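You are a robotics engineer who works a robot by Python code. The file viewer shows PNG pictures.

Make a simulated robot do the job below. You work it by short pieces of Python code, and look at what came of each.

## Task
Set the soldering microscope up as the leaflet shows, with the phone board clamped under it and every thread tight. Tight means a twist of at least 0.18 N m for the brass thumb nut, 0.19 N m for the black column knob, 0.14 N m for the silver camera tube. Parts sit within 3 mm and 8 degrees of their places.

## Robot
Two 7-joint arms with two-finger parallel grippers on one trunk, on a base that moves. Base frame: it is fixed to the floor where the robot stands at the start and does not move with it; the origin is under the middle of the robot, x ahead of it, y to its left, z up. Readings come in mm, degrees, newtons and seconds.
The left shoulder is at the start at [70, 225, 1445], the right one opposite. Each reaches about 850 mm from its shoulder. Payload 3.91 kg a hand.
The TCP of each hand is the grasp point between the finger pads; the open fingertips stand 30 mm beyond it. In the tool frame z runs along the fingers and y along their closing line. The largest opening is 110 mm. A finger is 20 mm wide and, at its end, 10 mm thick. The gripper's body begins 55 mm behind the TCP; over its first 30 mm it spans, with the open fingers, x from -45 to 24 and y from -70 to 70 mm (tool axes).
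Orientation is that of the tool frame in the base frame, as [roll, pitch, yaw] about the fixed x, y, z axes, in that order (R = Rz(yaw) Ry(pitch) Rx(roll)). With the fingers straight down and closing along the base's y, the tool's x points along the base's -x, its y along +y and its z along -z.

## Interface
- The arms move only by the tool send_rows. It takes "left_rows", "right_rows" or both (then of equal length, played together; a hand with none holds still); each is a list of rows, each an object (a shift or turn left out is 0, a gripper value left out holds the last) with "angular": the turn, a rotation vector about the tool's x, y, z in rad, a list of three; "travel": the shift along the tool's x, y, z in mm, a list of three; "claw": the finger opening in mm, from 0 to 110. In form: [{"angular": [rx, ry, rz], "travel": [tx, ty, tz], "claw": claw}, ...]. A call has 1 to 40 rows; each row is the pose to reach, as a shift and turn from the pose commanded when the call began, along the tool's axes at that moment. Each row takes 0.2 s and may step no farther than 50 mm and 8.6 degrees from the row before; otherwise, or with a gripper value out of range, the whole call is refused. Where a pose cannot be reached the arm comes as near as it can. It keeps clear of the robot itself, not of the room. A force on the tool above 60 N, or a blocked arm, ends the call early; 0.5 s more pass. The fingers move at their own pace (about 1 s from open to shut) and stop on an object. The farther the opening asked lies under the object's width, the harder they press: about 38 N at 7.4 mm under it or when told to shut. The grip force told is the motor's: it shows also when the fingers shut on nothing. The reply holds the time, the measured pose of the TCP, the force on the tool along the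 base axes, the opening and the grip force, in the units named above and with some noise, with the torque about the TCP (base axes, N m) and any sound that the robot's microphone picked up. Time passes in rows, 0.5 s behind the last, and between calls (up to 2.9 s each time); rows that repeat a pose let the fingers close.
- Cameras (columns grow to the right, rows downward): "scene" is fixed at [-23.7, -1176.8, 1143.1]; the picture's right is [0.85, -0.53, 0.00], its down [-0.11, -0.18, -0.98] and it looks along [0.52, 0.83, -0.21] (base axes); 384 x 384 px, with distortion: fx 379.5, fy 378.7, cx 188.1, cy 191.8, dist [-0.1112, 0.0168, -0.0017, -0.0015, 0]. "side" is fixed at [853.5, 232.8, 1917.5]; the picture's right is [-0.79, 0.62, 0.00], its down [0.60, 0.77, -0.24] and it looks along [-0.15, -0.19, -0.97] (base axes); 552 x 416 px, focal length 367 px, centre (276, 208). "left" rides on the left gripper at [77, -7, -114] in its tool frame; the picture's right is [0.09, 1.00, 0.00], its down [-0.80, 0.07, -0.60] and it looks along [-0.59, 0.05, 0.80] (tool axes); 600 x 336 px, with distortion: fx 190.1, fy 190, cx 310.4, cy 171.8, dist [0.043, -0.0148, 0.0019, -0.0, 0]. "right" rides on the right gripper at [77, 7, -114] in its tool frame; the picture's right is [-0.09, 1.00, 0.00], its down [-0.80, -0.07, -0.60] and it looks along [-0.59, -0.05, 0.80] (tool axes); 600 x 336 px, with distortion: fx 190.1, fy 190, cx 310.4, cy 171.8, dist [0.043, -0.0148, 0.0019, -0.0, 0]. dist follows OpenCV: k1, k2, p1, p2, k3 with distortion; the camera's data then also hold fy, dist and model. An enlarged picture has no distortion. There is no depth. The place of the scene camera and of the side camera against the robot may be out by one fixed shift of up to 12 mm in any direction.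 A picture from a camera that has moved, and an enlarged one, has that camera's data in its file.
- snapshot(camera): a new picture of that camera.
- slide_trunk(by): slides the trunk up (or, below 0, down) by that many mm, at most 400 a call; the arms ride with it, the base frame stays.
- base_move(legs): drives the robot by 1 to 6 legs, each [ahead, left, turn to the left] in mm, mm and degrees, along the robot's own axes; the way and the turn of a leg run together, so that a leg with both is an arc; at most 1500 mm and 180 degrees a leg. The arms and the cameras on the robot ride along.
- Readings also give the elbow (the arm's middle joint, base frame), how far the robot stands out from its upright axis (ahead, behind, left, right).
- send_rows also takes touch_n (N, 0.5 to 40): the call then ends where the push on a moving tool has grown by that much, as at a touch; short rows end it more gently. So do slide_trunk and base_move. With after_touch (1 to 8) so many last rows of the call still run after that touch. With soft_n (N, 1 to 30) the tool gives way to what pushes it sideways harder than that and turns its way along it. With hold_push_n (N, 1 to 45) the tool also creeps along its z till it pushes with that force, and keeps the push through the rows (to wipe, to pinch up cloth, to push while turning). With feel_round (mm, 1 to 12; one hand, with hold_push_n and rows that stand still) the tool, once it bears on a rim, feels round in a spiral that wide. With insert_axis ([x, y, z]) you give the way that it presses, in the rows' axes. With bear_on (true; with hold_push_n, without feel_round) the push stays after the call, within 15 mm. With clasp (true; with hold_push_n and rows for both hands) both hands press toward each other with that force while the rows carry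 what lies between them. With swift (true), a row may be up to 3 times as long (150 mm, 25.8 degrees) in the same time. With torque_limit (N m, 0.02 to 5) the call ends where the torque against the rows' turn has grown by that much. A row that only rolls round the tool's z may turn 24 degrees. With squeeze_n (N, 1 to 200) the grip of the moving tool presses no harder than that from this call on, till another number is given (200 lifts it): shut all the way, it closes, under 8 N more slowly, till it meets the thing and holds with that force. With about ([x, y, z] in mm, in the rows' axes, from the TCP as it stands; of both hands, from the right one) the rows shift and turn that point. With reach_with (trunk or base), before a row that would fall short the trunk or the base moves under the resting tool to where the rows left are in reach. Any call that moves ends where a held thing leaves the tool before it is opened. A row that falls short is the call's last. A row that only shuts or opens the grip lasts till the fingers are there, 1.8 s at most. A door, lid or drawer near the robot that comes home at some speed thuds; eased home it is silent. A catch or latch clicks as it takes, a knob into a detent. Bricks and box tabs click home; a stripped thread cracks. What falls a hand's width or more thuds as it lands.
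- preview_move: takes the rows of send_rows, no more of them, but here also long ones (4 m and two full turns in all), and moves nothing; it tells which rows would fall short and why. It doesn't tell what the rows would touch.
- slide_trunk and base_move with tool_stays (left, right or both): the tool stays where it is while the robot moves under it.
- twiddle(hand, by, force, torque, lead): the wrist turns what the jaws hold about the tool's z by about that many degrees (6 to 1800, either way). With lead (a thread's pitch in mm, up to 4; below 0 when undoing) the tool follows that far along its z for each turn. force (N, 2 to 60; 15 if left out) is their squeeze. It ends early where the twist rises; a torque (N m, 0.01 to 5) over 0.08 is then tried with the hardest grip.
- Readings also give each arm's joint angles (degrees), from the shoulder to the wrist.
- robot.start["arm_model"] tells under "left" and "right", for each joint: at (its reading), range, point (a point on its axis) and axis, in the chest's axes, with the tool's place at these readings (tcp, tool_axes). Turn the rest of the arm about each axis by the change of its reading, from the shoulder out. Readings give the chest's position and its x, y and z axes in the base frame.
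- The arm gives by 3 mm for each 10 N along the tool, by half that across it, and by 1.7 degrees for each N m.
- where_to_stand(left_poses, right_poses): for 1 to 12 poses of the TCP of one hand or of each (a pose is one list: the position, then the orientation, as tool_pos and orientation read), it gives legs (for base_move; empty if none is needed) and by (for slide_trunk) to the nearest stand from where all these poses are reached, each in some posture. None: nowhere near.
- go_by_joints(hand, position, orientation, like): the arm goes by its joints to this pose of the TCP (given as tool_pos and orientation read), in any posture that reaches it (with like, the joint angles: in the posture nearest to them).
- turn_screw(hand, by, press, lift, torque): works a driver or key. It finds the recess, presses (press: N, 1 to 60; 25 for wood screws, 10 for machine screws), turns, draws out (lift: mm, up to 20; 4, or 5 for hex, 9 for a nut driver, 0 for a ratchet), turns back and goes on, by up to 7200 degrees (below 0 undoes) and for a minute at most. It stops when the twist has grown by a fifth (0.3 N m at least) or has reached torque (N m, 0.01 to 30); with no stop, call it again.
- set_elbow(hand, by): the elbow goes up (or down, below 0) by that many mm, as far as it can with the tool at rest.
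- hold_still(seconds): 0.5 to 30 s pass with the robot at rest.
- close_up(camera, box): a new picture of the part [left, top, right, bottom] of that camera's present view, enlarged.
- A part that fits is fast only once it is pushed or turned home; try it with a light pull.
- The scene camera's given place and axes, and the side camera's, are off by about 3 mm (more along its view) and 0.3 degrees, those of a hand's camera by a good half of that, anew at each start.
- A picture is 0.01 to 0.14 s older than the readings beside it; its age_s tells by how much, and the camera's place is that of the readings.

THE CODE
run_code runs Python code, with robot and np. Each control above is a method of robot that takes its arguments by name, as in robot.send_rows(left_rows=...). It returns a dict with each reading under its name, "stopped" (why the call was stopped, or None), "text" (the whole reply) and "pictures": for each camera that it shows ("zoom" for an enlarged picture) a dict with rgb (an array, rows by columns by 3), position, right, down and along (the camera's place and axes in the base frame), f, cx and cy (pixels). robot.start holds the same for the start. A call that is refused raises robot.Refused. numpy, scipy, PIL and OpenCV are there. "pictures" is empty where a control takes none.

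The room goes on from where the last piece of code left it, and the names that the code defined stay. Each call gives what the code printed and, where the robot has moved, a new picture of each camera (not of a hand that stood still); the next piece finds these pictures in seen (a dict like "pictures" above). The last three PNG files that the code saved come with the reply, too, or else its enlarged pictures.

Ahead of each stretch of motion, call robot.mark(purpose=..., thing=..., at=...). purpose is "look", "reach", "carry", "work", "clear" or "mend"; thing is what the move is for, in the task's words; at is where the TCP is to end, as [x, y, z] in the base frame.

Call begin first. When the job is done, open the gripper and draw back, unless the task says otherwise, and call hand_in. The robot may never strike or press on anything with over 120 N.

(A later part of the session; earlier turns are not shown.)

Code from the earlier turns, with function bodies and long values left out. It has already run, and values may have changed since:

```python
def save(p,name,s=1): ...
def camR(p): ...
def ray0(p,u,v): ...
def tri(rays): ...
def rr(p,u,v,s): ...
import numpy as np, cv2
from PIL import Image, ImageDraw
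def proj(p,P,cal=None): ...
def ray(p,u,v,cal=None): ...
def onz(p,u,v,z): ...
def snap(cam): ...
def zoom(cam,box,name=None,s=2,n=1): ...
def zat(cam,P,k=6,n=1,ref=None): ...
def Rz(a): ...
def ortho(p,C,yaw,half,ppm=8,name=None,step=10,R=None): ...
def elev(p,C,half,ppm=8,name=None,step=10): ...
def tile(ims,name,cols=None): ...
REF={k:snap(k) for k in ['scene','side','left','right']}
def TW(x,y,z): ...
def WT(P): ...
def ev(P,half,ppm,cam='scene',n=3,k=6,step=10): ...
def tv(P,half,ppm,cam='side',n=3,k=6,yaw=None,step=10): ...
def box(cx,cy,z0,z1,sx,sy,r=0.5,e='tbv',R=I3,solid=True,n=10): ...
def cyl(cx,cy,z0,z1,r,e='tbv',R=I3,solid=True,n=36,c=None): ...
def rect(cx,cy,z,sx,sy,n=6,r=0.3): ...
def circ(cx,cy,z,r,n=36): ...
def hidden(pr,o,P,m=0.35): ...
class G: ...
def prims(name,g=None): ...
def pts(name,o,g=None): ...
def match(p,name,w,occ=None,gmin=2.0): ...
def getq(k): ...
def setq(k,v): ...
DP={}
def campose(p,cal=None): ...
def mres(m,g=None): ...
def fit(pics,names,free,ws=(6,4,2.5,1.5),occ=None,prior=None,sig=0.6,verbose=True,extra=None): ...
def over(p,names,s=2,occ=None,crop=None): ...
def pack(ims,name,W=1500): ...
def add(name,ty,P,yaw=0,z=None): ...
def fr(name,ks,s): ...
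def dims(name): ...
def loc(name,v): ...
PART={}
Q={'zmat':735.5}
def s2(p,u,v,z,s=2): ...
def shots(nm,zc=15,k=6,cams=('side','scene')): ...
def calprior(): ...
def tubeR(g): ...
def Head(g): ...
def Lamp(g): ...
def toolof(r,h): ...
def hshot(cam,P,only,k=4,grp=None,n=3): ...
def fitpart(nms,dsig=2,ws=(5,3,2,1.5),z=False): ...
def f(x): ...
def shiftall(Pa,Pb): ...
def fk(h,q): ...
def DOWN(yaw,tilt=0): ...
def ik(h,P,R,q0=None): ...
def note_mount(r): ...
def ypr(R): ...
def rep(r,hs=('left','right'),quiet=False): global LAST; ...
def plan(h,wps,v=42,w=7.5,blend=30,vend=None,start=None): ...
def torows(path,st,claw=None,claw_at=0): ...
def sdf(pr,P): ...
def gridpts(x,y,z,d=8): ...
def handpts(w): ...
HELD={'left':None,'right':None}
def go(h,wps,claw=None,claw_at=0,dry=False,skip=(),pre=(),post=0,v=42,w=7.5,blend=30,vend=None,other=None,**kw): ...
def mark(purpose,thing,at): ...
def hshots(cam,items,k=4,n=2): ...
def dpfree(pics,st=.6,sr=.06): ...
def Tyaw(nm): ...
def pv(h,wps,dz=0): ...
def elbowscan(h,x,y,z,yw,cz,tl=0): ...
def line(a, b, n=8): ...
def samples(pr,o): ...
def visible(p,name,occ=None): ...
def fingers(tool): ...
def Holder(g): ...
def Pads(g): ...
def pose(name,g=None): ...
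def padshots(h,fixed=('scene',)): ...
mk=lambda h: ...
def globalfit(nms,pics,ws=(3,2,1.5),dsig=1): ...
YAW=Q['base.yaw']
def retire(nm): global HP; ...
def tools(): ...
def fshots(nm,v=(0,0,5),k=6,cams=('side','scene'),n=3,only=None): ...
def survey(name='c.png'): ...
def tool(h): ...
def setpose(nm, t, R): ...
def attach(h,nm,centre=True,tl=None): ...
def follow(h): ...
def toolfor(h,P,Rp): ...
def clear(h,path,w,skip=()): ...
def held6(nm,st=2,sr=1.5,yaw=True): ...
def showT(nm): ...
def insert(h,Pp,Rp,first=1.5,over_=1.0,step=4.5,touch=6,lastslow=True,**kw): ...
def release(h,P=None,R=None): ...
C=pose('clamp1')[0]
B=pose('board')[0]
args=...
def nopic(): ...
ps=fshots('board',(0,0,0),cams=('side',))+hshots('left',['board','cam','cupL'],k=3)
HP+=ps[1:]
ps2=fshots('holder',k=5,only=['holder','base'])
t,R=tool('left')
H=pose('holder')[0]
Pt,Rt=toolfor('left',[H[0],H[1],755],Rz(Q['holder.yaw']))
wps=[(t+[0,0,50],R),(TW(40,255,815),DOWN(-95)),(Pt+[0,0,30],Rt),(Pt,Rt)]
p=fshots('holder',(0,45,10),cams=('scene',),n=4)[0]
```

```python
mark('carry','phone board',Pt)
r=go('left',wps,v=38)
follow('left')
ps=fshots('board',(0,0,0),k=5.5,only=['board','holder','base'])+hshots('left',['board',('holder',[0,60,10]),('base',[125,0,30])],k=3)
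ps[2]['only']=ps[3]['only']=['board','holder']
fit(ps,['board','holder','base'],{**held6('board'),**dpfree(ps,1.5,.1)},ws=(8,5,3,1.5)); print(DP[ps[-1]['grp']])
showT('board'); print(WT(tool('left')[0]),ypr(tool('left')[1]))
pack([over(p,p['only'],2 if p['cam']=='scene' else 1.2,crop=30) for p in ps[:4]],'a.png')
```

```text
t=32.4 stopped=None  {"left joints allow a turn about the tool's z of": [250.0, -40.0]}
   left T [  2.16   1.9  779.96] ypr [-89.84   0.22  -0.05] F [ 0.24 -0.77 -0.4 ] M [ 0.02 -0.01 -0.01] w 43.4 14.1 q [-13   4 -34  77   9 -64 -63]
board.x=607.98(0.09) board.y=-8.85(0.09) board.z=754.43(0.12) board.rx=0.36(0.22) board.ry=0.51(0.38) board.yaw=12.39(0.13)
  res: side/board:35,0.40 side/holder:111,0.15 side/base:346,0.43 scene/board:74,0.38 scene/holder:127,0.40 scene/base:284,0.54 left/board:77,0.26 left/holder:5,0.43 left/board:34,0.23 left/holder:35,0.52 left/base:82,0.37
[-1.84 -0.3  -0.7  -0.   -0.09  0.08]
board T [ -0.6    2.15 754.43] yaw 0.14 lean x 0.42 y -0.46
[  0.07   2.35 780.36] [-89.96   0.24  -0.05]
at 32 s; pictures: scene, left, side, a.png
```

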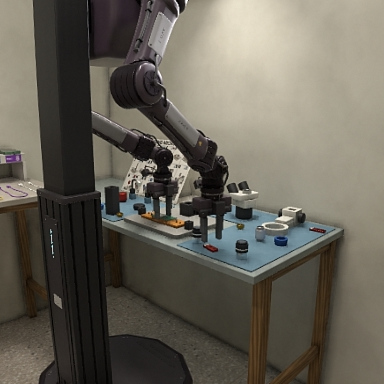

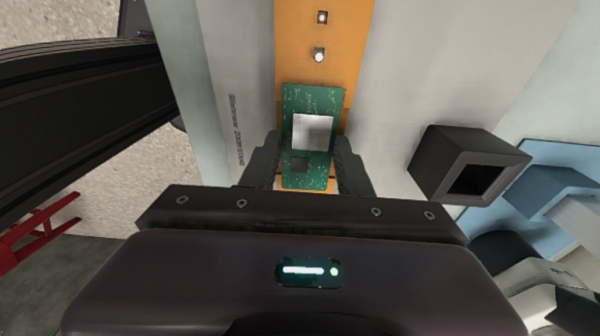

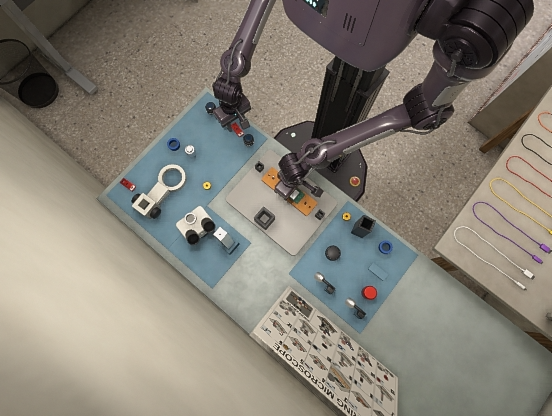

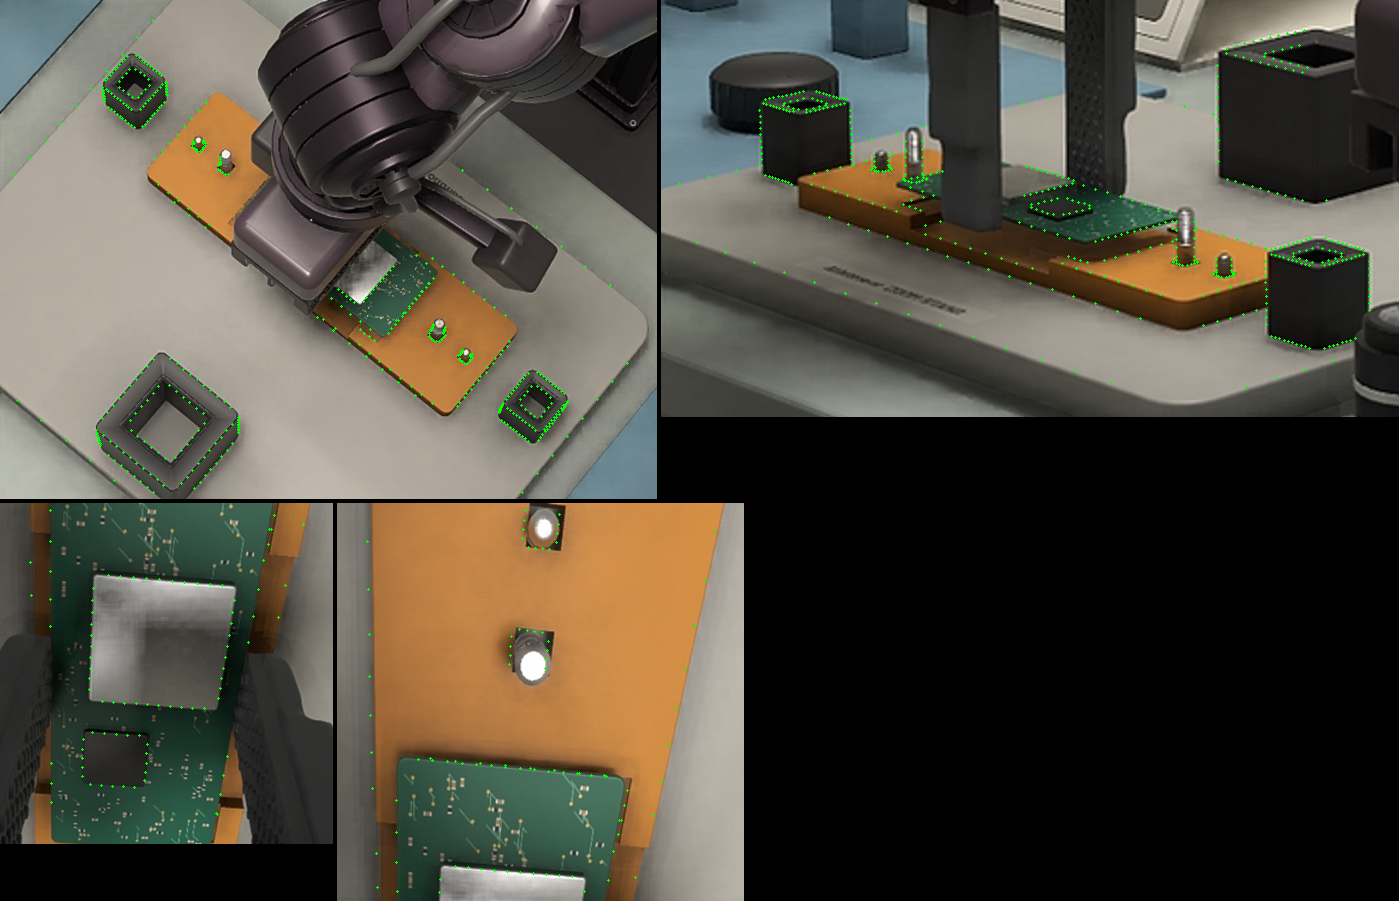

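```python
g=ps[-1]['grp']; DP[g][0]-=.7
fit(ps[2:4],['holder'],dpfree(ps,1.5,.1),ws=(4,2.5,1.5)); print(DP[g])
fit(ps[2:4],['board'],{'board.x':2,'board.y':2,'board.yaw':1},ws=(6,4,2.5,1.5)); showT('board')
fit(ps[:4],['board','holder'],{**held6('board'),**fr('holder','x y',.5),'holder.yaw':.2,**dpfree(ps,1.5,.1)},ws=(2.5,1.5)); print(DP[g]);showT('board');showT('holder')
pack([over(p,p['only'],2 if p['cam']=='scene' else 1.2,crop=30) for p in ps[1:]],'a.png')
```

```text
res: left/holder:9,0.16 left/holder:54,0.31
[-2.59 -0.19 -1.05 -0.   -0.06  0.05]
board.x=607.34(0.06) board.y=-9.05(0.05) board.yaw=12.47(0.13)
  res: left/board:80,0.26 left/board:34,0.29
board T [ -1.28   2.09 754.43] yaw 0.22 lean x 0.42 y -0.46
board.x=607.31(0.12) board.y=-9.00(0.11) board.z=754.65(0.12) board.rx=0.26(0.21) board.ry=0.55(0.38) board.yaw=12.43(0.15) holder.x=609.29(0.09) holder.y=-10.39(0.09) holder.yaw=12.16(0.07)
  res: side/board:35,0.17 side/holder:112,0.17 scene/board:73,0.48 scene/holder:127,0.37 left/board:79,0.25 left/holder:10,0.15 left/board:34,0.26 left/holder:54,0.29
[-2.61 -0.17 -0.99  0.01 -0.05  0.04]
board T [ -1.29   2.14 754.65] yaw 0.19 lean x 0.48 y -0.37
holder T [  0.34   0.37 737.97] yaw -0.09 lean x 0.03 y -0.01
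at 32 s; pictures: a.png
```

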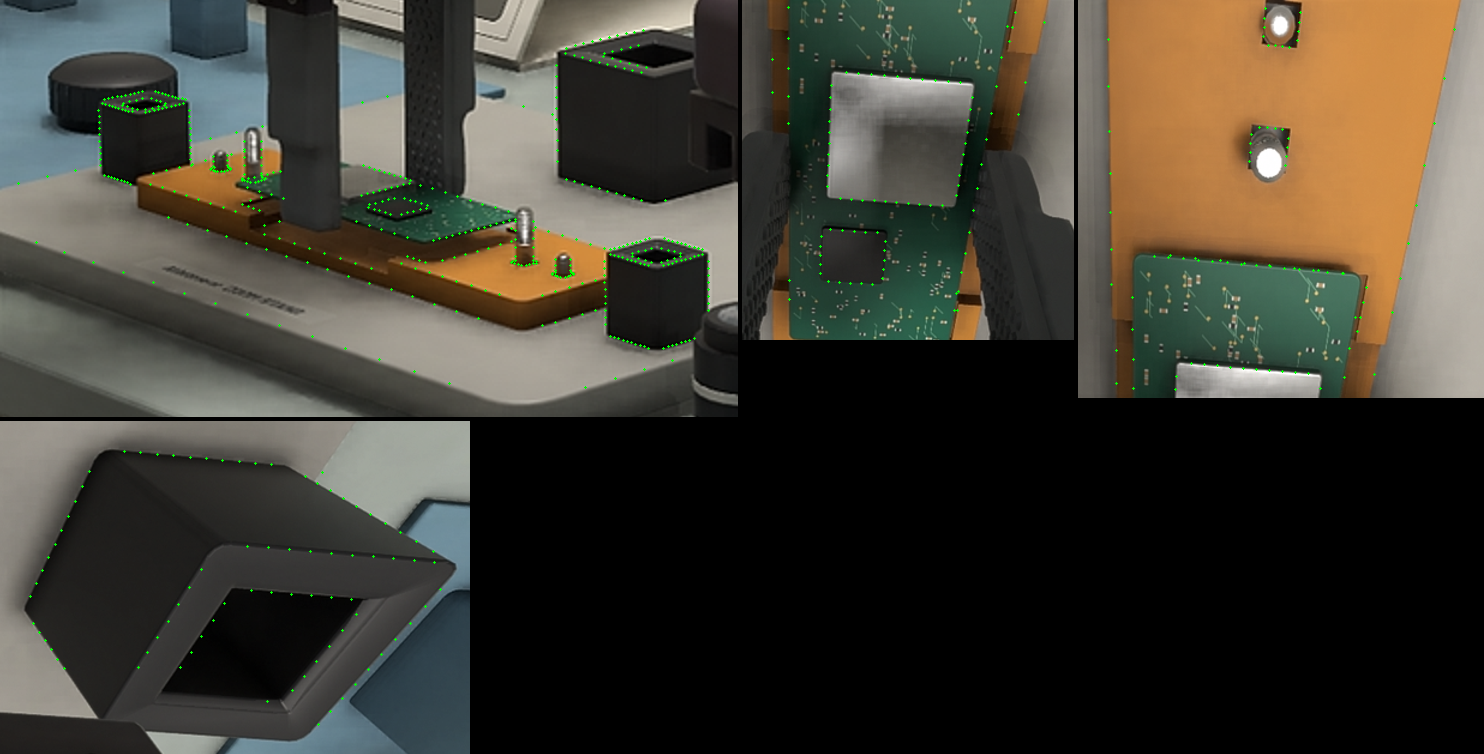

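```python
H=pose('holder')[0]
mark('carry','phone board',[H[0],H[1],774.2])
r=insert('left',[H[0],H[1],748.2],Rz(Q['holder.yaw']),first=2.5,over_=.8,touch=3)
ps=fshots('board',(0,0,0),k=5.5,only=['board','holder'])+hshots('left',['board',('holder',[0,60,10])],k=3)
ps[2]['only']=ps[3]['only']=['board','holder']
DP[ps[2]['grp']][0]=-1.5
fit(ps[3:],['holder'],dpfree(ps,1.5,.1),ws=(12,8,5,3,1.5),verbose=False)
fit(ps,['board','holder'],{**held6('board'),**dpfree(ps,1.5,.1)},ws=(5,3,1.5)); print(DP[ps[-1]['grp']])
showT('board')
z=zat('scene',loc('board',[0,-30,0]),k=10,n=4,ref=REF['scene'])
pack([over(z,[],2) if 0 else Image.fromarray(z['rgb']).resize((768,768),Image.BICUBIC),Image.fromarray(ps[3]['rgb']).crop((100,0,500,336)).resize((720,605),Image.BICUBIC)],'a.png')
```

```text
to go 6.5 lateral [ 1.64 -1.77  0.  ]
t=33.6 stopped=None  {"left joints allow a turn about the tool's z of": [250.0, -40.0]}
   left T [  2.17   0.61 773.66] ypr [-89.83  -0.36   0.37] F [-0.16 -1.19  0.2 ] M [0.08 0.01 0.04] w 43.4 13.6 q [-12   4 -34  75   8 -62 -63]
board T [  1.77   0.17 747.65] yaw 0.25 lean x -0.11 y 0.06
board.x=609.48(0.09) board.y=-10.26(0.09) board.z=748.04(0.11) board.rx=0.33(0.20) board.ry=-0.20(0.37) board.yaw=12.45(0.15)
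  res: side/board:35,0.44 side/holder:118,0.21 scene/board:70,0.21 scene/holder:131,0.27 left/board:77,0.27 left/holder:14,0.23 left/board:34,0.10 left/holder:55,0.27
[-1.23 -0.05 -0.49  0.02  0.02 -0.01]
board T [  0.56   0.46 748.04] yaw 0.20 lean x -0.26 y -0.28
at 34 s; pictures: scene, left, side, a.png
```

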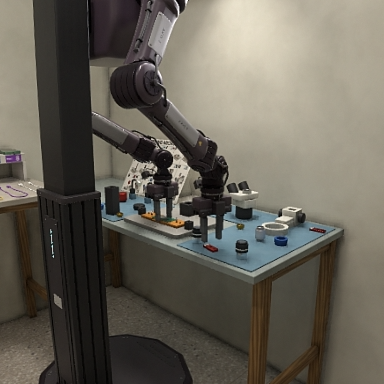

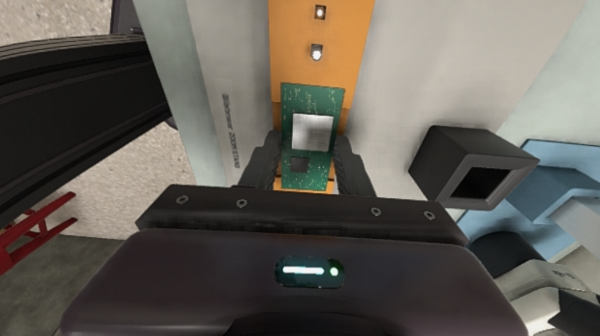

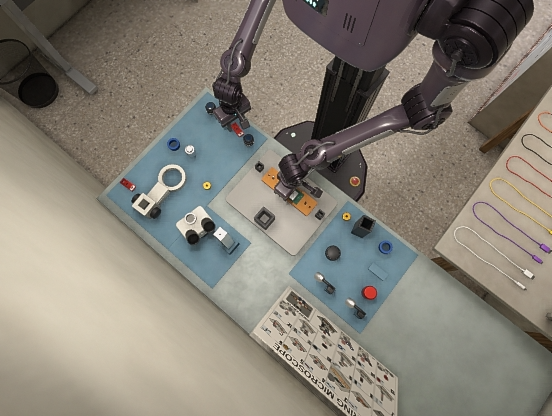

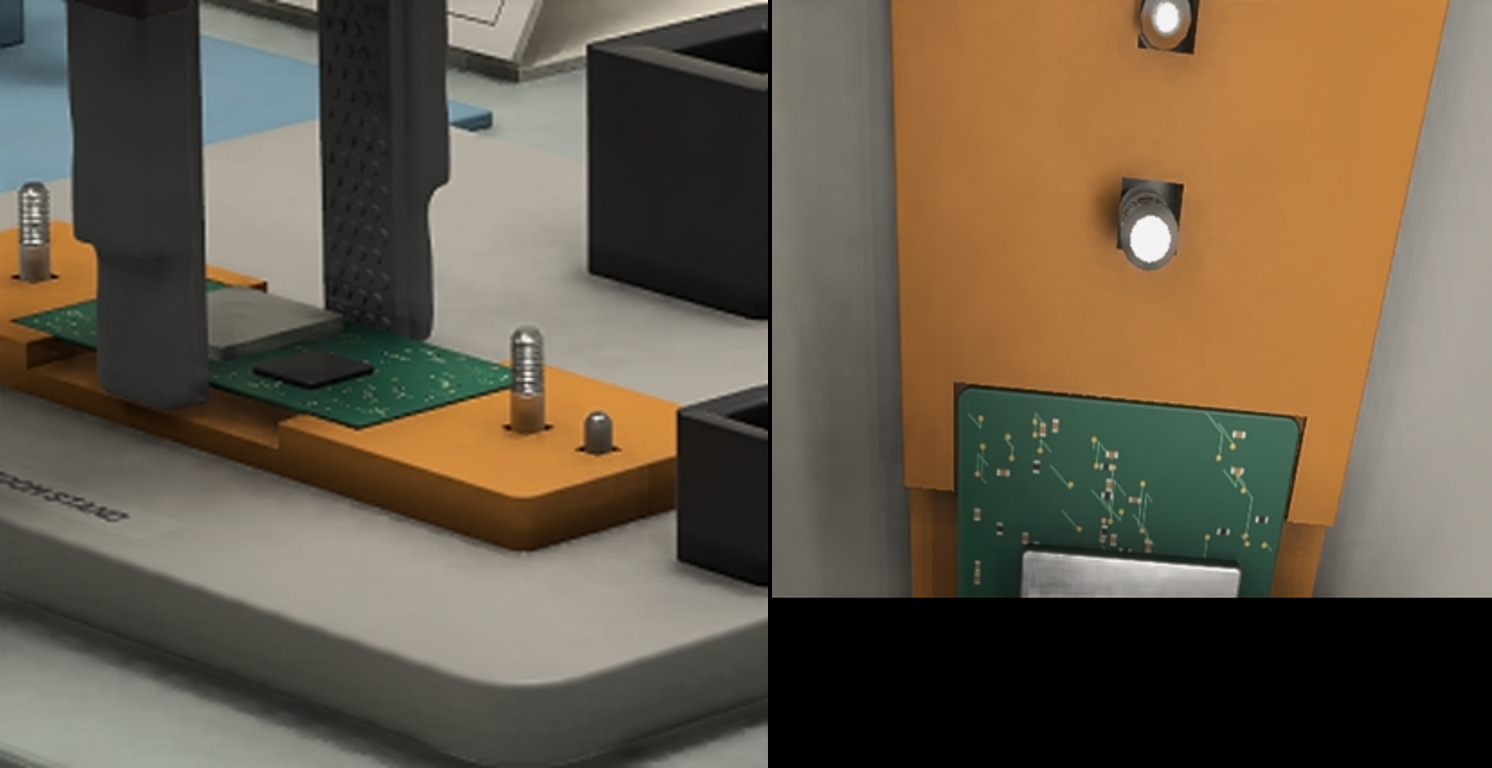

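```python
def pv(h,wps,dz=0):
    st=tool(h); path=[(TW(a[0],a[1],a[2]+(dz if i else 0)),DOWN(*a[3:]),0) for i,a in enumerate(wps)]
    return robot.preview_move(**{h+'_rows':torows(path,st)})['text'][:260]
for dz in(110,130,150,170):
    print(dz,'R-84',pv('right',[(0,-68,830,-90),(200,-300,850,-84),(326,-436,790,-84),(326,-436,755,-84),(326,-436,820,-84),(150,-200,850,0),(0,68,830,90),(0,68,780,90),(0,68,830,90),(159,-225,800,0),(159,-225,759,0),(100,-150,830,0),(0,-68,785,0)],dz))
    print(dz,'R+96',pv('right',[(0,-68,830,-90),(200,-300,850,30),(326,-436,790,96),(326,-436,755,96),(326,-436,820,96),(150,-200,850,0),(0,68,830,-90),(0,68,780,-90)],dz))
    print(dz,'L',pv('left',[(0,0,830,-90),(-55,198,830,-80),(-55,198,759,-80),(-55,198,820,-80),(0,68,820,-30),(0,68,785,0),(0,68,850,0),(164,298,870,-90),(164,298,785,-90),(164,298,850,-90),(0,128,850,-90),(0,128,800,-90),(0,128,900,-90),(164,414,870,-90),(164,414,785,-90),(164,414,870,-90),(60,100,930,0),(0,-128,870,90),(0,-128,800,90)],dz))
nopic()
```

```text
110 R-84 right hand would fall short: row 1, 2, 4, 7, 8, 9, 10, 11, 12, 13 (row 1: the arm would meet the other arm; short by 75.0 mm and 5.0 degrees; the last pose is in reach with the trunk moved by -150.0 mm; with reach_with the robot looks for a place from which th
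110 R+96 right hand would fall short: row 1, 2, 3, 4, 5, 6, 7, 8 (row 1: the arm would meet the other arm; short by 75.0 mm and 5.0 degrees; the last pose is in reach with the trunk moved by -200.0 mm; with reach_with the robot looks for a place from which the rows are
110 L left hand would fall short: row 18, 19 (row 18: joint 5, 7 at its end (1 is at the shoulder); short by 214.0 mm and 80.0 degrees; another posture of the arm reaches the last pose; with reach_with the robot looks for a place from which the rows are in reach)
130 R-84 right hand would fall short: row 1, 2, 4, 7, 8, 9, 10, 13 (row 1: the arm would meet the other arm; short by 75.0 mm and 5.0 degrees; the last pose is in reach with the trunk moved by -100.0 mm; with reach_with the robot looks for a place from which the rows a
130 R+96 right hand would fall short: row 1, 2, 3, 4, 5, 6, 7, 8 (row 1: the arm would meet the other arm; short by 75.0 mm and 5.0 degrees; the last pose is in reach with the trunk moved by -200.0 mm; with reach_with the robot looks for a place from which the rows are
130 L left hand would fall short: row 18, 19 (row 18: joint 5, 7 at its end (1 is at the shoulder); short by 221.0 mm and 82.0 degrees; another posture of the arm reaches the last pose; with reach_with the robot looks for a place from which the rows are in reach)
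150 R-84 right hand would fall short: row 1, 2, 7, 8, 9, 10, 13 (row 1: the arm would meet the other arm; short by 75.0 mm and 5.0 degrees; the last pose is in reach with the trunk moved by -100.0 mm; with reach_with the robot looks for a place from which the rows are 
150 R+96 right hand would fall short: row 1, 2, 3, 4, 5, 6, 7, 8 (row 1: the arm would meet the other arm; short by 75.0 mm and 5.0 degrees; the last pose is in reach with the trunk moved by -150.0 mm; with reach_with the robot looks for a place from which the rows are
150 L left hand would fall short: row 18, 19 (row 18: joint 5, 7 at its end (1 is at the shoulder); short by 227.0 mm and 84.0 degrees; another posture of the arm reaches the last pose; with reach_with the robot looks for a place from which the rows are in reach)
170 R-84 right hand would fall short: row 1, 2, 7, 8, 9, 10, 13 (row 1: the arm would meet the other arm; short by 75.0 mm and 5.0 degrees; the last pose is in reach with the trunk moved by -50.0 mm; with reach_with the robot looks for a place from which the rows are i
170 R+96 right hand would fall short: row 1, 2, 3, 4, 5, 6, 7, 8 (row 1: the arm would meet the other arm; short by 75.0 mm and 5.0 degrees; the last pose is in reach with the trunk moved by -150.0 mm; with reach_with the robot looks for a place from which the rows are
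170 L left hand would fall short: row 18, 19 (row 18: joint 5, 7 at its end (1 is at the shoulder); short by 232.0 mm and 86.0 degrees; another posture of the arm reaches the last pose; with reach_with the robot looks for a place from which the rows are in reach)
at 34 s; pictures: scene, side, a.png
```

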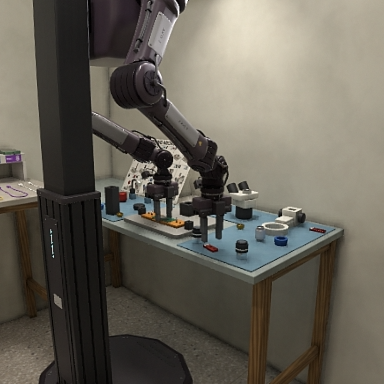

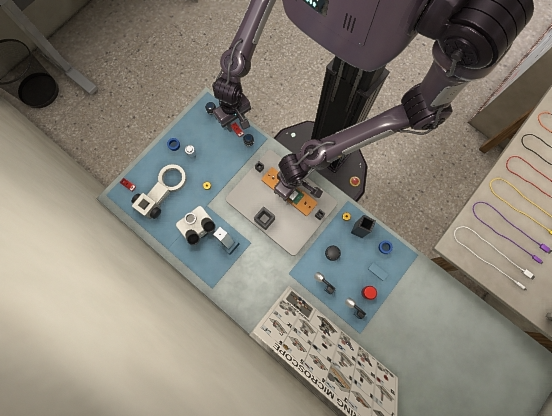

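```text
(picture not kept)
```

```python
def locate(h,items,free_nm,k=3,ws=(12,8,5,3,1.5),fixed=('side','scene'),v=(0,0,5),show=True,yaw=True):
    "camera pose from resting parts, and a check of the part to be gripped"
    ps=hshots(h,items,k=k); g=ps[0]['grp']; p0=pose(free_nm)[0].copy()
    fit(ps,list(PART),dpfree(ps,1.5,.1),ws=ws,verbose=False,prior={k:0 for k in dpfree(ps)})
    fs=fshots(free_nm,v,cams=fixed); f=fr(free_nm,'x y',1)
    if yaw: f.update(fr(free_nm,'yaw',1))
    fit(ps+fs,list(PART),{**f,**dpfree(ps,1.5,.1)},ws=(3,1.5),prior={k:0 for k in dpfree(ps)})
    print('DP',DP[g],'moved',pose(free_nm)[0]-p0,'tool',WT(tool(h)[0]),ypr(tool(h)[1]))
    if show: pack([over(p,p['only'],1,crop=25) for p in ps+fs],'a.png')
    return ps
release('left')
HP+=locate('right',['clamp1','eye1','tube','cupR'],'clamp1')
t,R=tool('left'); C=pose('clamp1')[0]; N=pose('nutL')[0]
wps=[([C[0],C[1],755.1],DOWN(Tyaw('clamp1')-90))]
args=dict(v=10,skip=['clamp1'],other=dict(pre=[dict(claw=54)]*3,wps=[(t+[0,0,70],R),([N[0],N[1],980],DOWN(-80))],claw=42,claw_at=1.1))
go('right',wps,dry=True,**args)
```

```text
clamp1.x=608.98(0.05) clamp1.y=-302.39(0.07) clamp1.yaw=-1.96(0.15)
  res: right/clamp1:120,0.23 right/eye1:104,0.44 right/tube:96,0.36 right/cupR:71,0.24 side/clamp1:106,0.13 scene/clamp1:120,0.17
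DP [-0.74  0.38  0.12  0.01 -0.03 -0.03] moved [0.03 0.03 0.  ] tool [ -61.36 -287.63  783.61] [-103.98    0.05    0.02]
right 6 rows; clear mat:1 eye1:42 eye2:57 base:101 tube:103 holder:136
left 14 rows; clear board:6 holder:12 base:17 mat:31 sleeve:111 nutL:163
   every row is in reach
at 34 s; pictures: scene, side, a.png
```

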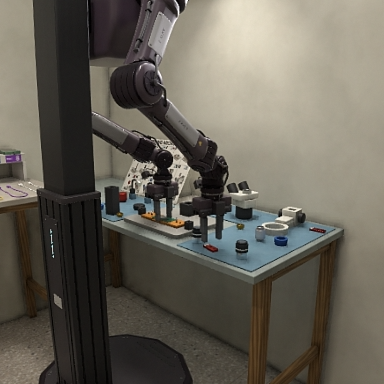

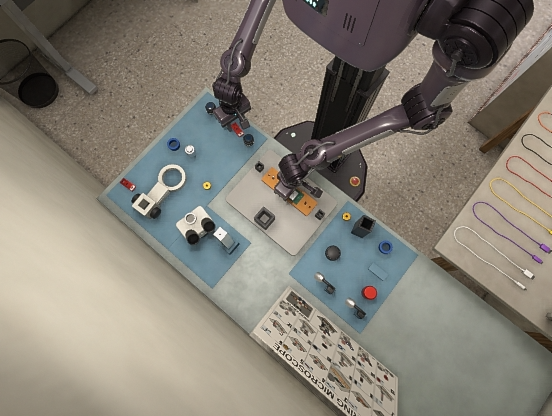

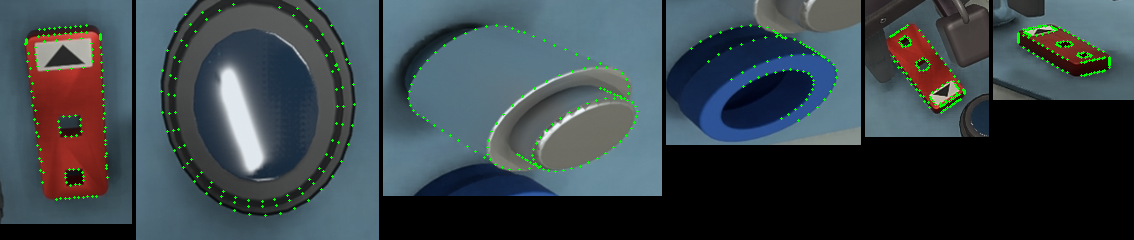

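```python
mark('reach','red clamp',wps[0][0])
r=go('right',wps,**args)
HP+=locate('right',['clamp1','eye1','tube'],'clamp1',show=False)
ps=fshots('board',(0,0,0),k=6,only=['board','holder'])
fit(ps,['board','holder'],{**held6('board',1,1),**fr('holder','x y',.3)},ws=(3,1.5)); showT('board');showT('holder')
pack([over(p,['board'],2,crop=60) for p in ps],'a.png')
```

```text
t=37.5 stopped=None  {"left joints allow a turn about the tool's z of": [20.0, -320.0], "right joints allow a turn about the tool's z of": [50.0, -360.0]}
   right T [ -61.42 -282.52  754.5 ] ypr [-104.44    0.07   -0.01] F [ 0.17  0.78 -0.6 ] M [ 0.02  0.06 -0.05] w 40.2 0.1 q [-29   9  -7  83  -7 -53 120]
   left T [-53.93 199.3  979.53] ypr [-80.21  -0.03   0.16] F [-0.46  0.71 -0.5 ] M [-0.01  0.    0.04] w 42.2 0.1 q [-45  -9  10 131  -5 -85 -88]
clamp1.x=609.00(0.06) clamp1.y=-302.39(0.07) clamp1.yaw=-1.83(0.14)
  res: right/clamp1:120,0.24 right/eye1:93,0.45 right/tube:77,0.40 side/clamp1:75,0.19 scene/clamp1:82,0.16
DP [ 0.28  0.66  0.57 -0.04 -0.02 -0.04] moved [0.01 0.   0.  ] tool [ -61.51 -283.5   754.5 ] [-104.42    0.11    0.02]
board.x=609.52(0.09) board.y=-10.14(0.10) board.z=747.74(0.09) board.rx=0.33(0.19) board.ry=-0.27(0.31) board.yaw=12.39(0.23) holder.x=609.36(0.06) holder.y=-10.26(0.08)
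  res: side/board:113,0.19 side/holder:170,0.14 scene/board:104,0.25 scene/holder:148,0.23
board T [  0.62   0.57 747.74] yaw 0.15 lean x -0.33 y -0.26
holder T [  0.44   0.48 737.97] yaw -0.09 lean x 0.03 y -0.01
at 38 s; pictures: scene, right, left, side, a.png
```

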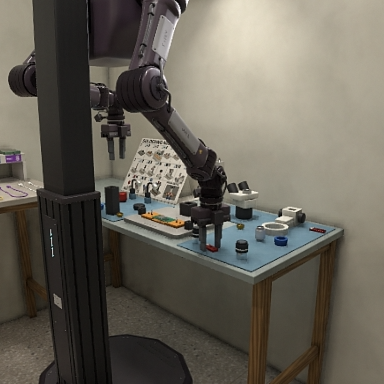

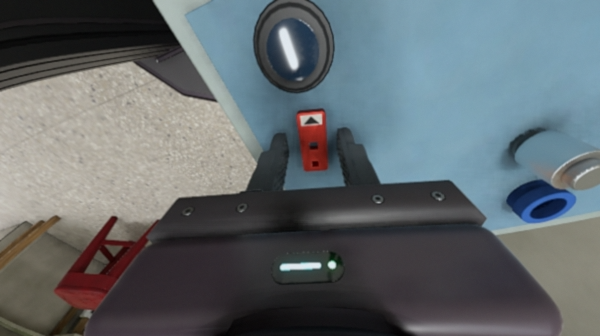

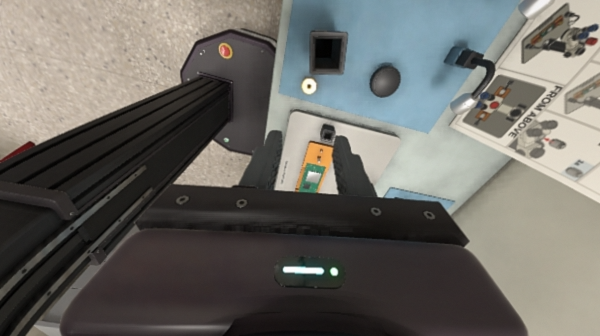

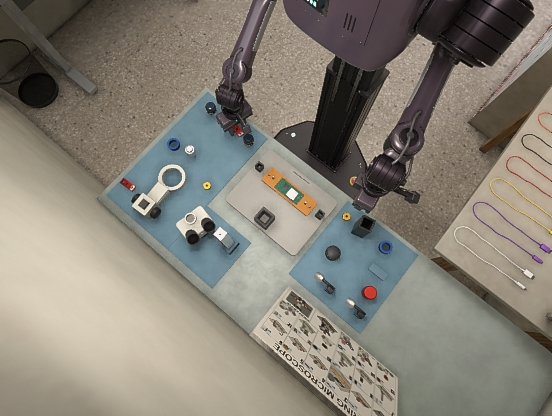

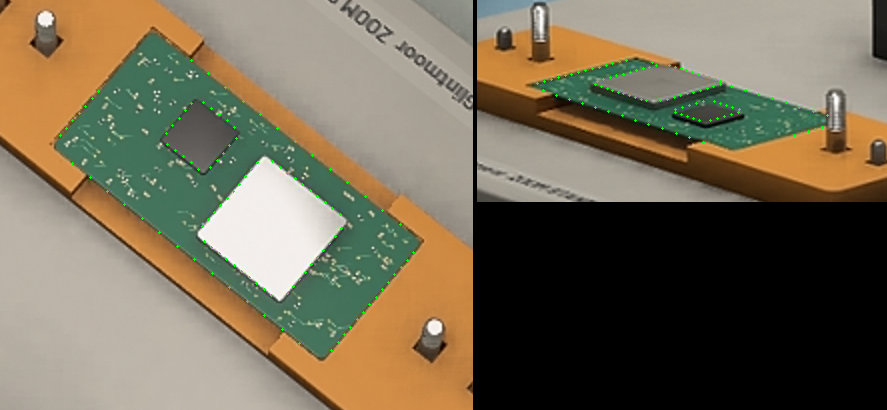

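```python
t,R=tool('right')
r=rep(robot.send_rows(right_rows=[dict(claw=0)],squeeze_n=30),['right'])
attach('right','clamp1',tl=(t,R))
SP=68.15
Pt,Rt=toolfor('right',TW(0,-SP,769),Rz(YAW))
wps=[(t+[0,0,72],R),(Pt+[0,0,24],Rt),(Pt,Rt)]
go('right',wps,dry=True)
mark('carry','red clamp',Pt)
r=go('right',wps,v=38)
def measure(h,nm,items,v=(0,0,4),k=3,kf=6,fixed=('side','scene'),yaw=True,with_=(),sr=1.0,show=True,hv=None,dp0=None,ws=(8,5,3,1.5)):
    "pose of the held part nm: first the hand camera's place from resting parts, then all views together"
    ps=hshots(h,items,k=k); g=ps[0]['grp']; z0={k:0 for k in dpfree(ps)}
    if dp0 is not None: DP[g][:3]=dp0
    follow(h)
    fit(ps,list(PART),dpfree(ps,1.5,.1),ws=(14,10,7,5,3,1.5),verbose=False,prior=z0)
    follow(h); t0,R0=pose(nm)
    hp=hshots(h,[(nm,x) for x in (hv or [v])],k=k)
    fs=fshots(nm,v,k=kf,cams=fixed)
    f=held6(nm,1.5,sr,yaw); pri={**{k:Q[k] for k in f},**z0}
    fit(hp+fs,[nm],f,ws=ws,verbose=False,prior=pri)
    fit(ps+hp+fs,list(PART),{**f,**dpfree(ps,1.5,.1)},ws=(3,1.5),prior=pri)
    print('DP',DP[g],'vs carried',Rz(YAW).T@(pose(nm)[0]-t0),'tool',WT(tool(h)[0]),ypr(tool(h)[1])); showT(nm)
    if show: pack([over(p,list(p['only'])+[w for w in with_ if w not in p['only']],1 if p['cam']==h else 2,crop=25 if p['cam']==h else None).crop((0,0,900,500)) if 0 else (over(p,p['only'],1,crop=40) if p['cam']==h else over(p,p['only'],2.5,crop=70)) for p in hp+fs+ps],'a.png')
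    return ps,hp,fs
ps,hp,fs=measure('right','clamp1',['board',('holder',[0,-60,10]),('base',[125,0,30])])
```

```text
t=38.7 stopped=None  {'left_mean force': [-0.08, -0.01, 0.22], 'right_mean force': [-0.17, 0.01, 0.3], "right joints allow a turn about the tool's z of": [50.0, -360.0]}
   right T [ -61.69 -282.9   754.81] ypr [-104.41    0.13   -0.07] F [-1.13  0.45  1.1 ] M [ 0.02 -0.    0.  ] w 21.5 30.1 q [-29   8  -6  83  -7 -53 120]
clamp1 in tool [-1.45  0.04 30.57]
right 10 rows; clear *base:9 base:9 *mat:13 mat:13 *eye1:20 *holder:21
   every row is in reach
t=41.4 stopped=None  {"right joints allow a turn about the tool's z of": [50.0, -360.0]}
   right T [ -1.99 -65.19 798.11] ypr [-90.54  -0.03   0.25] F [ 1.22  0.45 -0.2 ] M [0.   0.02 0.04] w 21.6 30.0 q [-10   3 -43  76  12 -67 123]
clamp1.x=621.41(0.10) clamp1.y=-76.56(0.12) clamp1.z=768.40(0.14) clamp1.rx=-0.53(0.34) clamp1.ry=-0.34(0.64) clamp1.yaw=11.77(0.20)
  res: right/board:69,0.22 right/holder:25,0.30 right/base:62,0.48 right/clamp1:95,0.26 side/clamp1:41,0.13 scene/clamp1:71,0.25
DP [ 1.4   1.01 -0.82 -0.06 -0.03 -0.06] vs carried [-1.17  0.47 -0.47] tool [ -0.71 -65.75 799.45] [-90.5    0.04   0.3 ]
clamp1 T [ -1.85 -66.87 768.4 ] yaw -0.48 lean x -0.22 y 0.59
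at 41 s; pictures: scene, right, side, a.png
```

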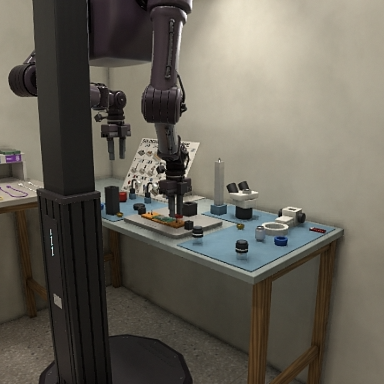

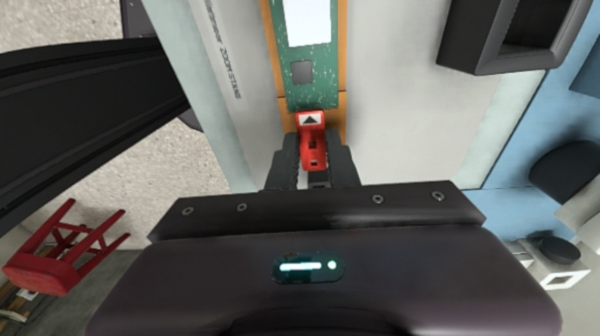

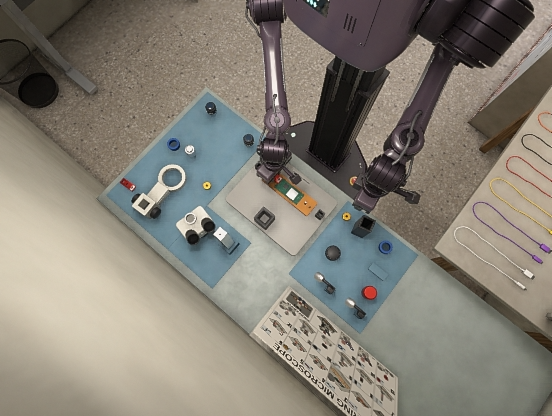

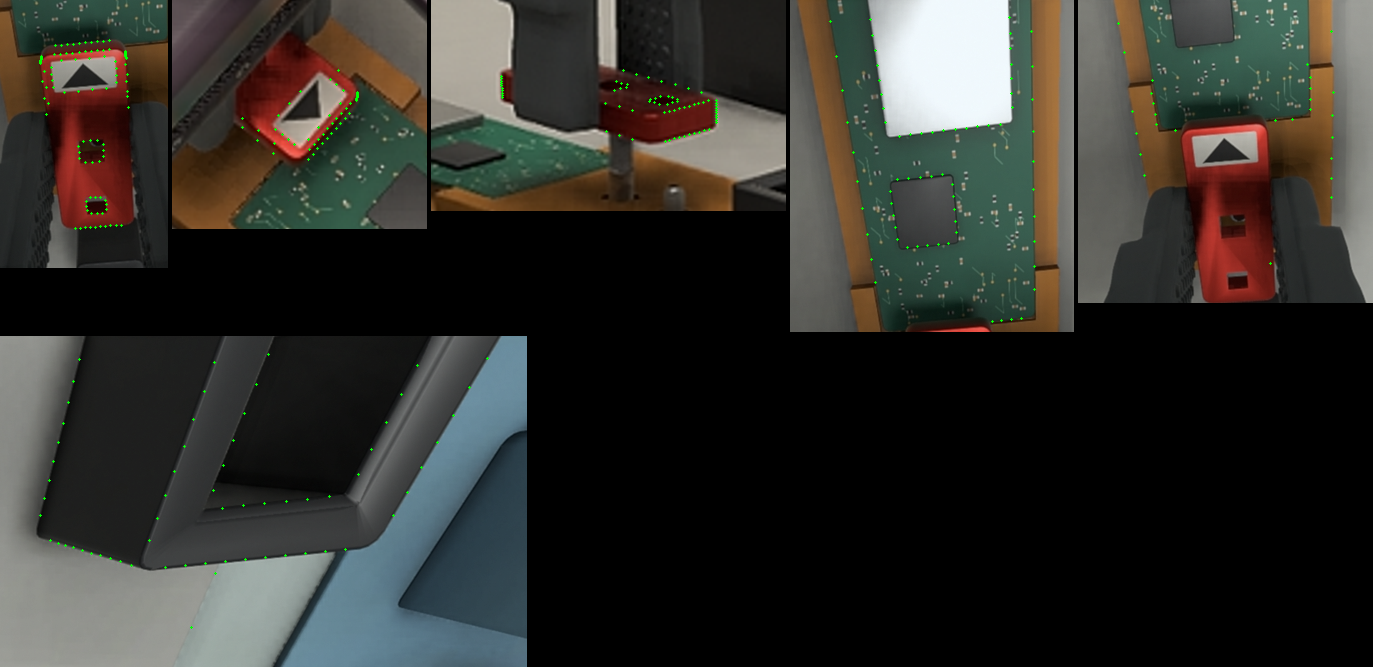

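```python
mark('carry','red clamp',TW(1,-67,779))
r=insert('right',TW(0.05,-68.2,748),Rz(YAW),first=1.5,over_=1,touch=5)
ps,hp,fs=measure('right','clamp1',['board',('holder',[0,-60,10])],ws=(5,3,1.5))
```

```text
to go 20.4 lateral [ 1.9  -1.33  0.  ]
t=43.2 stopped=stopped in row 7 (right hand): the force on the tool changed by as much as was asked; the commanded pose now lies on the row's line, as far along as the tool got  {"right joints allow a turn about the tool's z of": [40.0, -360.0], 'stopped in row 7 (right hand)': "the force on the tool changed by as much as was asked; the commanded pose now lies on the row's line, as far along as the tool got"}
   right T [  1.58 -68.11 786.17] ypr [-89.7   -0.    -0.41] F [-0.53 -0.09 -1.6 ] M [0.04 0.02 0.01] w 21.6 30.0 q [ -9   2 -41  73   8 -64 123]
clamp1 T [  0.48 -68.86 755.1 ] yaw 0.32 lean x -0.26 y -0.12
clamp1.x=624.24(0.11) clamp1.y=-77.99(0.13) clamp1.z=755.35(0.15) clamp1.rx=0.33(0.36) clamp1.ry=0.03(0.65) clamp1.yaw=12.58(0.20)
  res: right/board:62,0.14 right/holder:27,0.20 right/clamp1:100,0.34 side/clamp1:42,0.17 scene/clamp1:69,0.33
DP [ 0.22  0.21 -0.08 -0.02 -0.02  0.03] vs carried [-0.02  0.19  0.05] tool [  1.73 -68.28 786.38] [-89.73  -0.    -0.4 ]
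clamp1 T [  0.61 -68.86 755.35] yaw 0.33 lean x -0.04 y -0.32
at 43 s; pictures: scene, right, side, a.png
```

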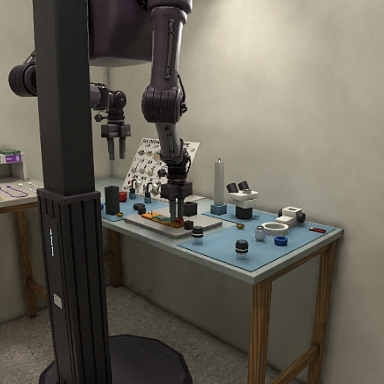

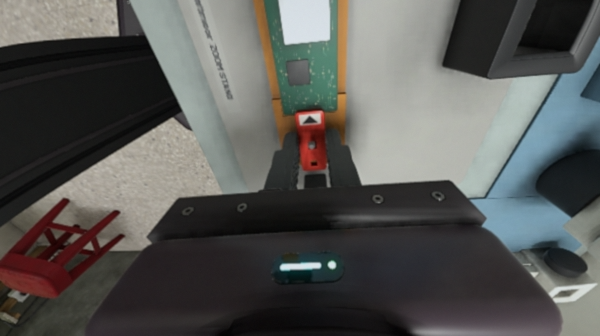

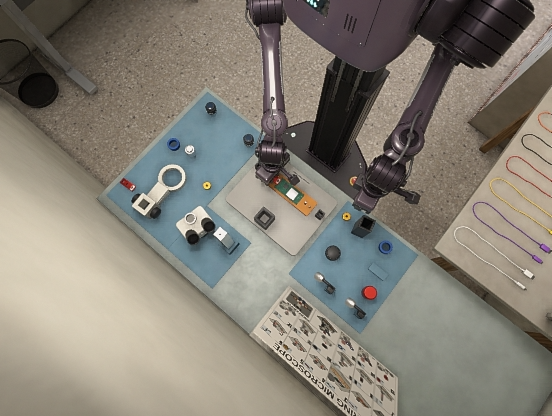

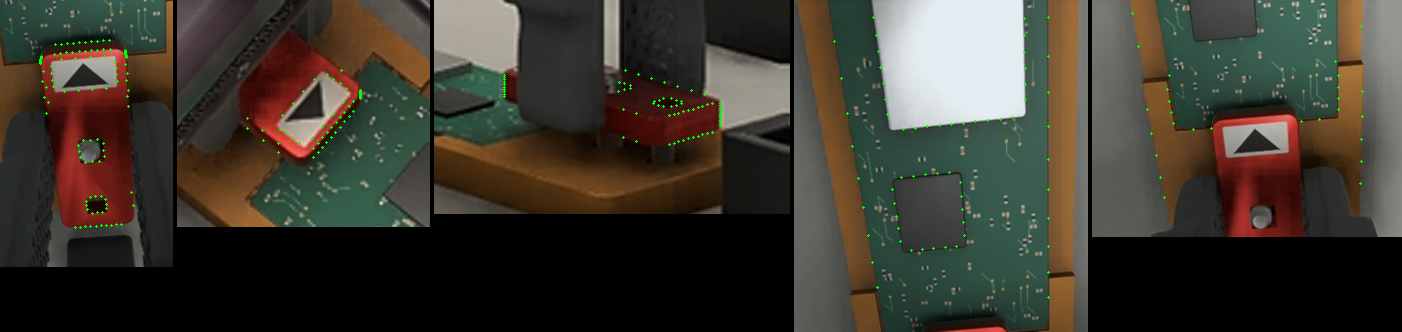

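```python
r=insert('right',TW(0.1,-68.3,748),Rz(YAW),first=.3,over_=1,touch=8,step=2.5)
ps,hp,fs=measure('right','clamp1',['board',('holder',[0,-60,10])],ws=(5,3,1.5))
```

```text
to go 7.4 lateral [-0.51  0.56  0.  ]
t=45.1 stopped=None  {"right joints allow a turn about the tool's z of": [40.0, -360.0]}
   right T [  0.57 -66.18 778.06] ypr [-90.28   0.41  -0.04] F [-0.89 -0.32  4.  ] M [-0.11 -0.02 -0.03] w 21.6 29.5 q [ -8   1 -41  71   9 -64 123]
clamp1 T [ -0.78 -66.94 747.05] yaw -0.21 lean x 0.37 y 0.04
clamp1.x=623.44(0.10) clamp1.y=-77.16(0.12) clamp1.z=748.20(0.15) clamp1.rx=-0.09(0.34) clamp1.ry=-0.03(0.61) clamp1.yaw=12.00(0.18)
  res: right/board:63,0.16 right/holder:24,0.18 right/clamp1:105,0.21 side/clamp1:51,0.21 scene/clamp1:66,0.31
DP [ 0.89  1.31 -0.42 -0.02 -0.02  0.04] vs carried [0.01 0.01 0.07] tool [  1.33 -67.1  779.21] [-90.32   0.41  -0.01]
clamp1 T [  0.01 -67.88 748.2 ] yaw -0.24 lean x -0.01 y 0.09
at 45 s; pictures: scene, right, side, a.png
```

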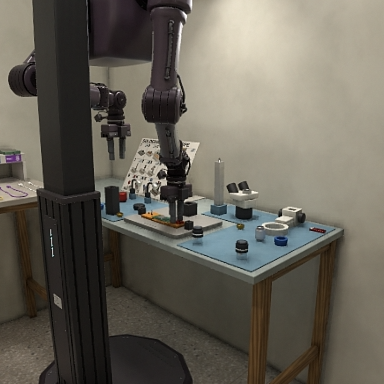

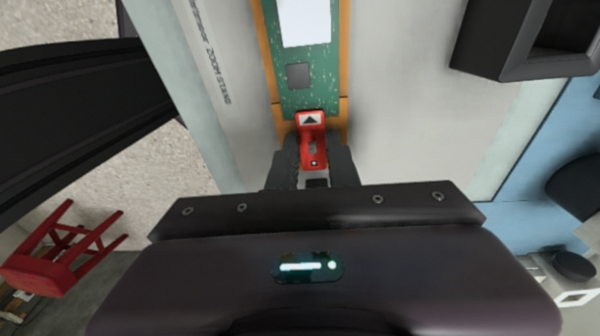

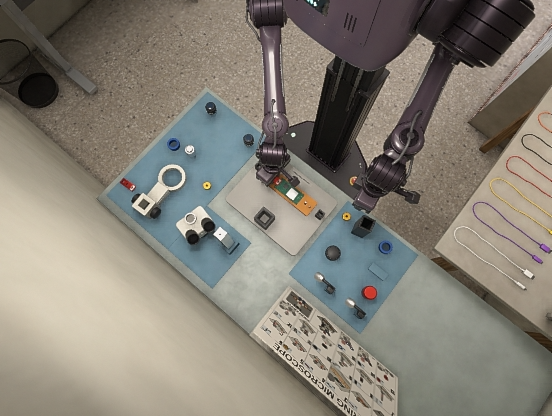

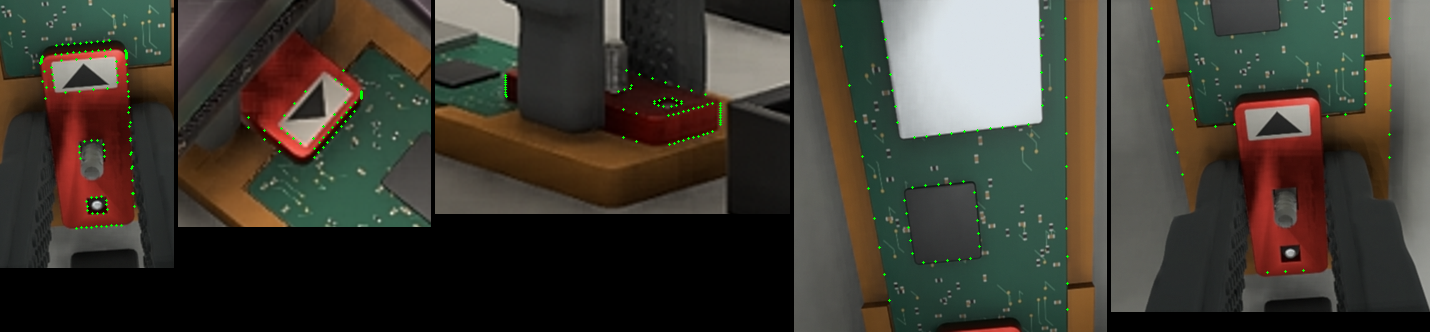

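```python
release('right',TW(0,-68.1,747.95),Rz(YAW))
t,R=tool('right'); C=pose('clamp2')[0]; Rg=DOWN(Tyaw('clamp2')-90)
wps=[(t+[0,0,60],R),([C[0],C[1],945],Rg)]
args=dict(pre=[dict(claw=36)]*3)
go('right',wps,dry=True,claw=36,**args)
print(clear('right',[(np.array([C[0],C[1],z]),Rg,0) for z in(900,850,800,755)],36,['clamp2']))
tl,Rl=tool('left'); print(clear('left',[(tl-[0,0,150],Rl,0)],42))
mark('reach','red clamp',[C[0],C[1],795])
r=go('right',wps,claw=36,**args)
if r['stopped'] is None and 'out of reach' not in r['text']:
    r=rep(robot.slide_trunk(by=-150)); print(r['chest position'],r['left_elbow'],r['right_elbow'])
    HP+=locate('right',['clamp2',('arm',[0,0,40]),('arm',[-125,0,20]),'cupR'],'clamp2')
```

```text
right 19 rows; clear clamp1:9 holder:14 base:14 board:17 wall:20 mat:38
   every row is in reach
mat:1 wall:20 arm:52 cupR:129 tube:154 head:156
sleeve:24 nutL:60 base:65 mat:75 knob:90 holder:107
t=50.6 stopped=None  {"right joints allow a turn about the tool's z of": [160.0, -290.0]}
   right T [ 326.08 -436.1   943.89] ypr [-83.91  -0.12  -0.19] F [-0.03  0.82  0.7 ] M [ 0.01 -0.   -0.01] w 35.6 0.1 q [ 38  13  11  39 -16 -78  83]
t=53.0 stopped=None  {}
   left T [-53.67 198.46 831.92] ypr [-80.2   -0.01   0.13] F [1.02 0.91 0.5 ] M [ 0.01 -0.04 -0.02] w 42.2 0.0 q [-45 -10  10 131  -6 -84 -88]
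   right T [ 326.12 -435.95  794.88] ypr [-84.    -0.18  -0.15] F [-0.35  0.28 -0.7 ] M [-0.02 -0.01  0.  ] w 35.6 0.0 q [ 38  13  11  39 -16 -78  83]
[353.1, -124.4, 1297.3] [187.5, 24.8, 1075.2] [670.6, -357.3, 1077.5]
out of view arm
out of view arm
clamp2.x=1019.65(0.09) clamp2.y=-367.47(0.09) clamp2.yaw=18.10(0.17)
  res: right/clamp2:122,0.20 right/cupR:127,0.19 side/clamp2:104,0.26 scene/clamp2:119,0.16
DP [ 0.09 -0.41  0.25  0.01 -0.03 -0.08] moved [ 0.05 -0.04  0.  ] tool [ 326.11 -435.75  794.42] [-83.96  -0.11  -0.16]
at 53 s; pictures: scene, right, left, side, a.png
```

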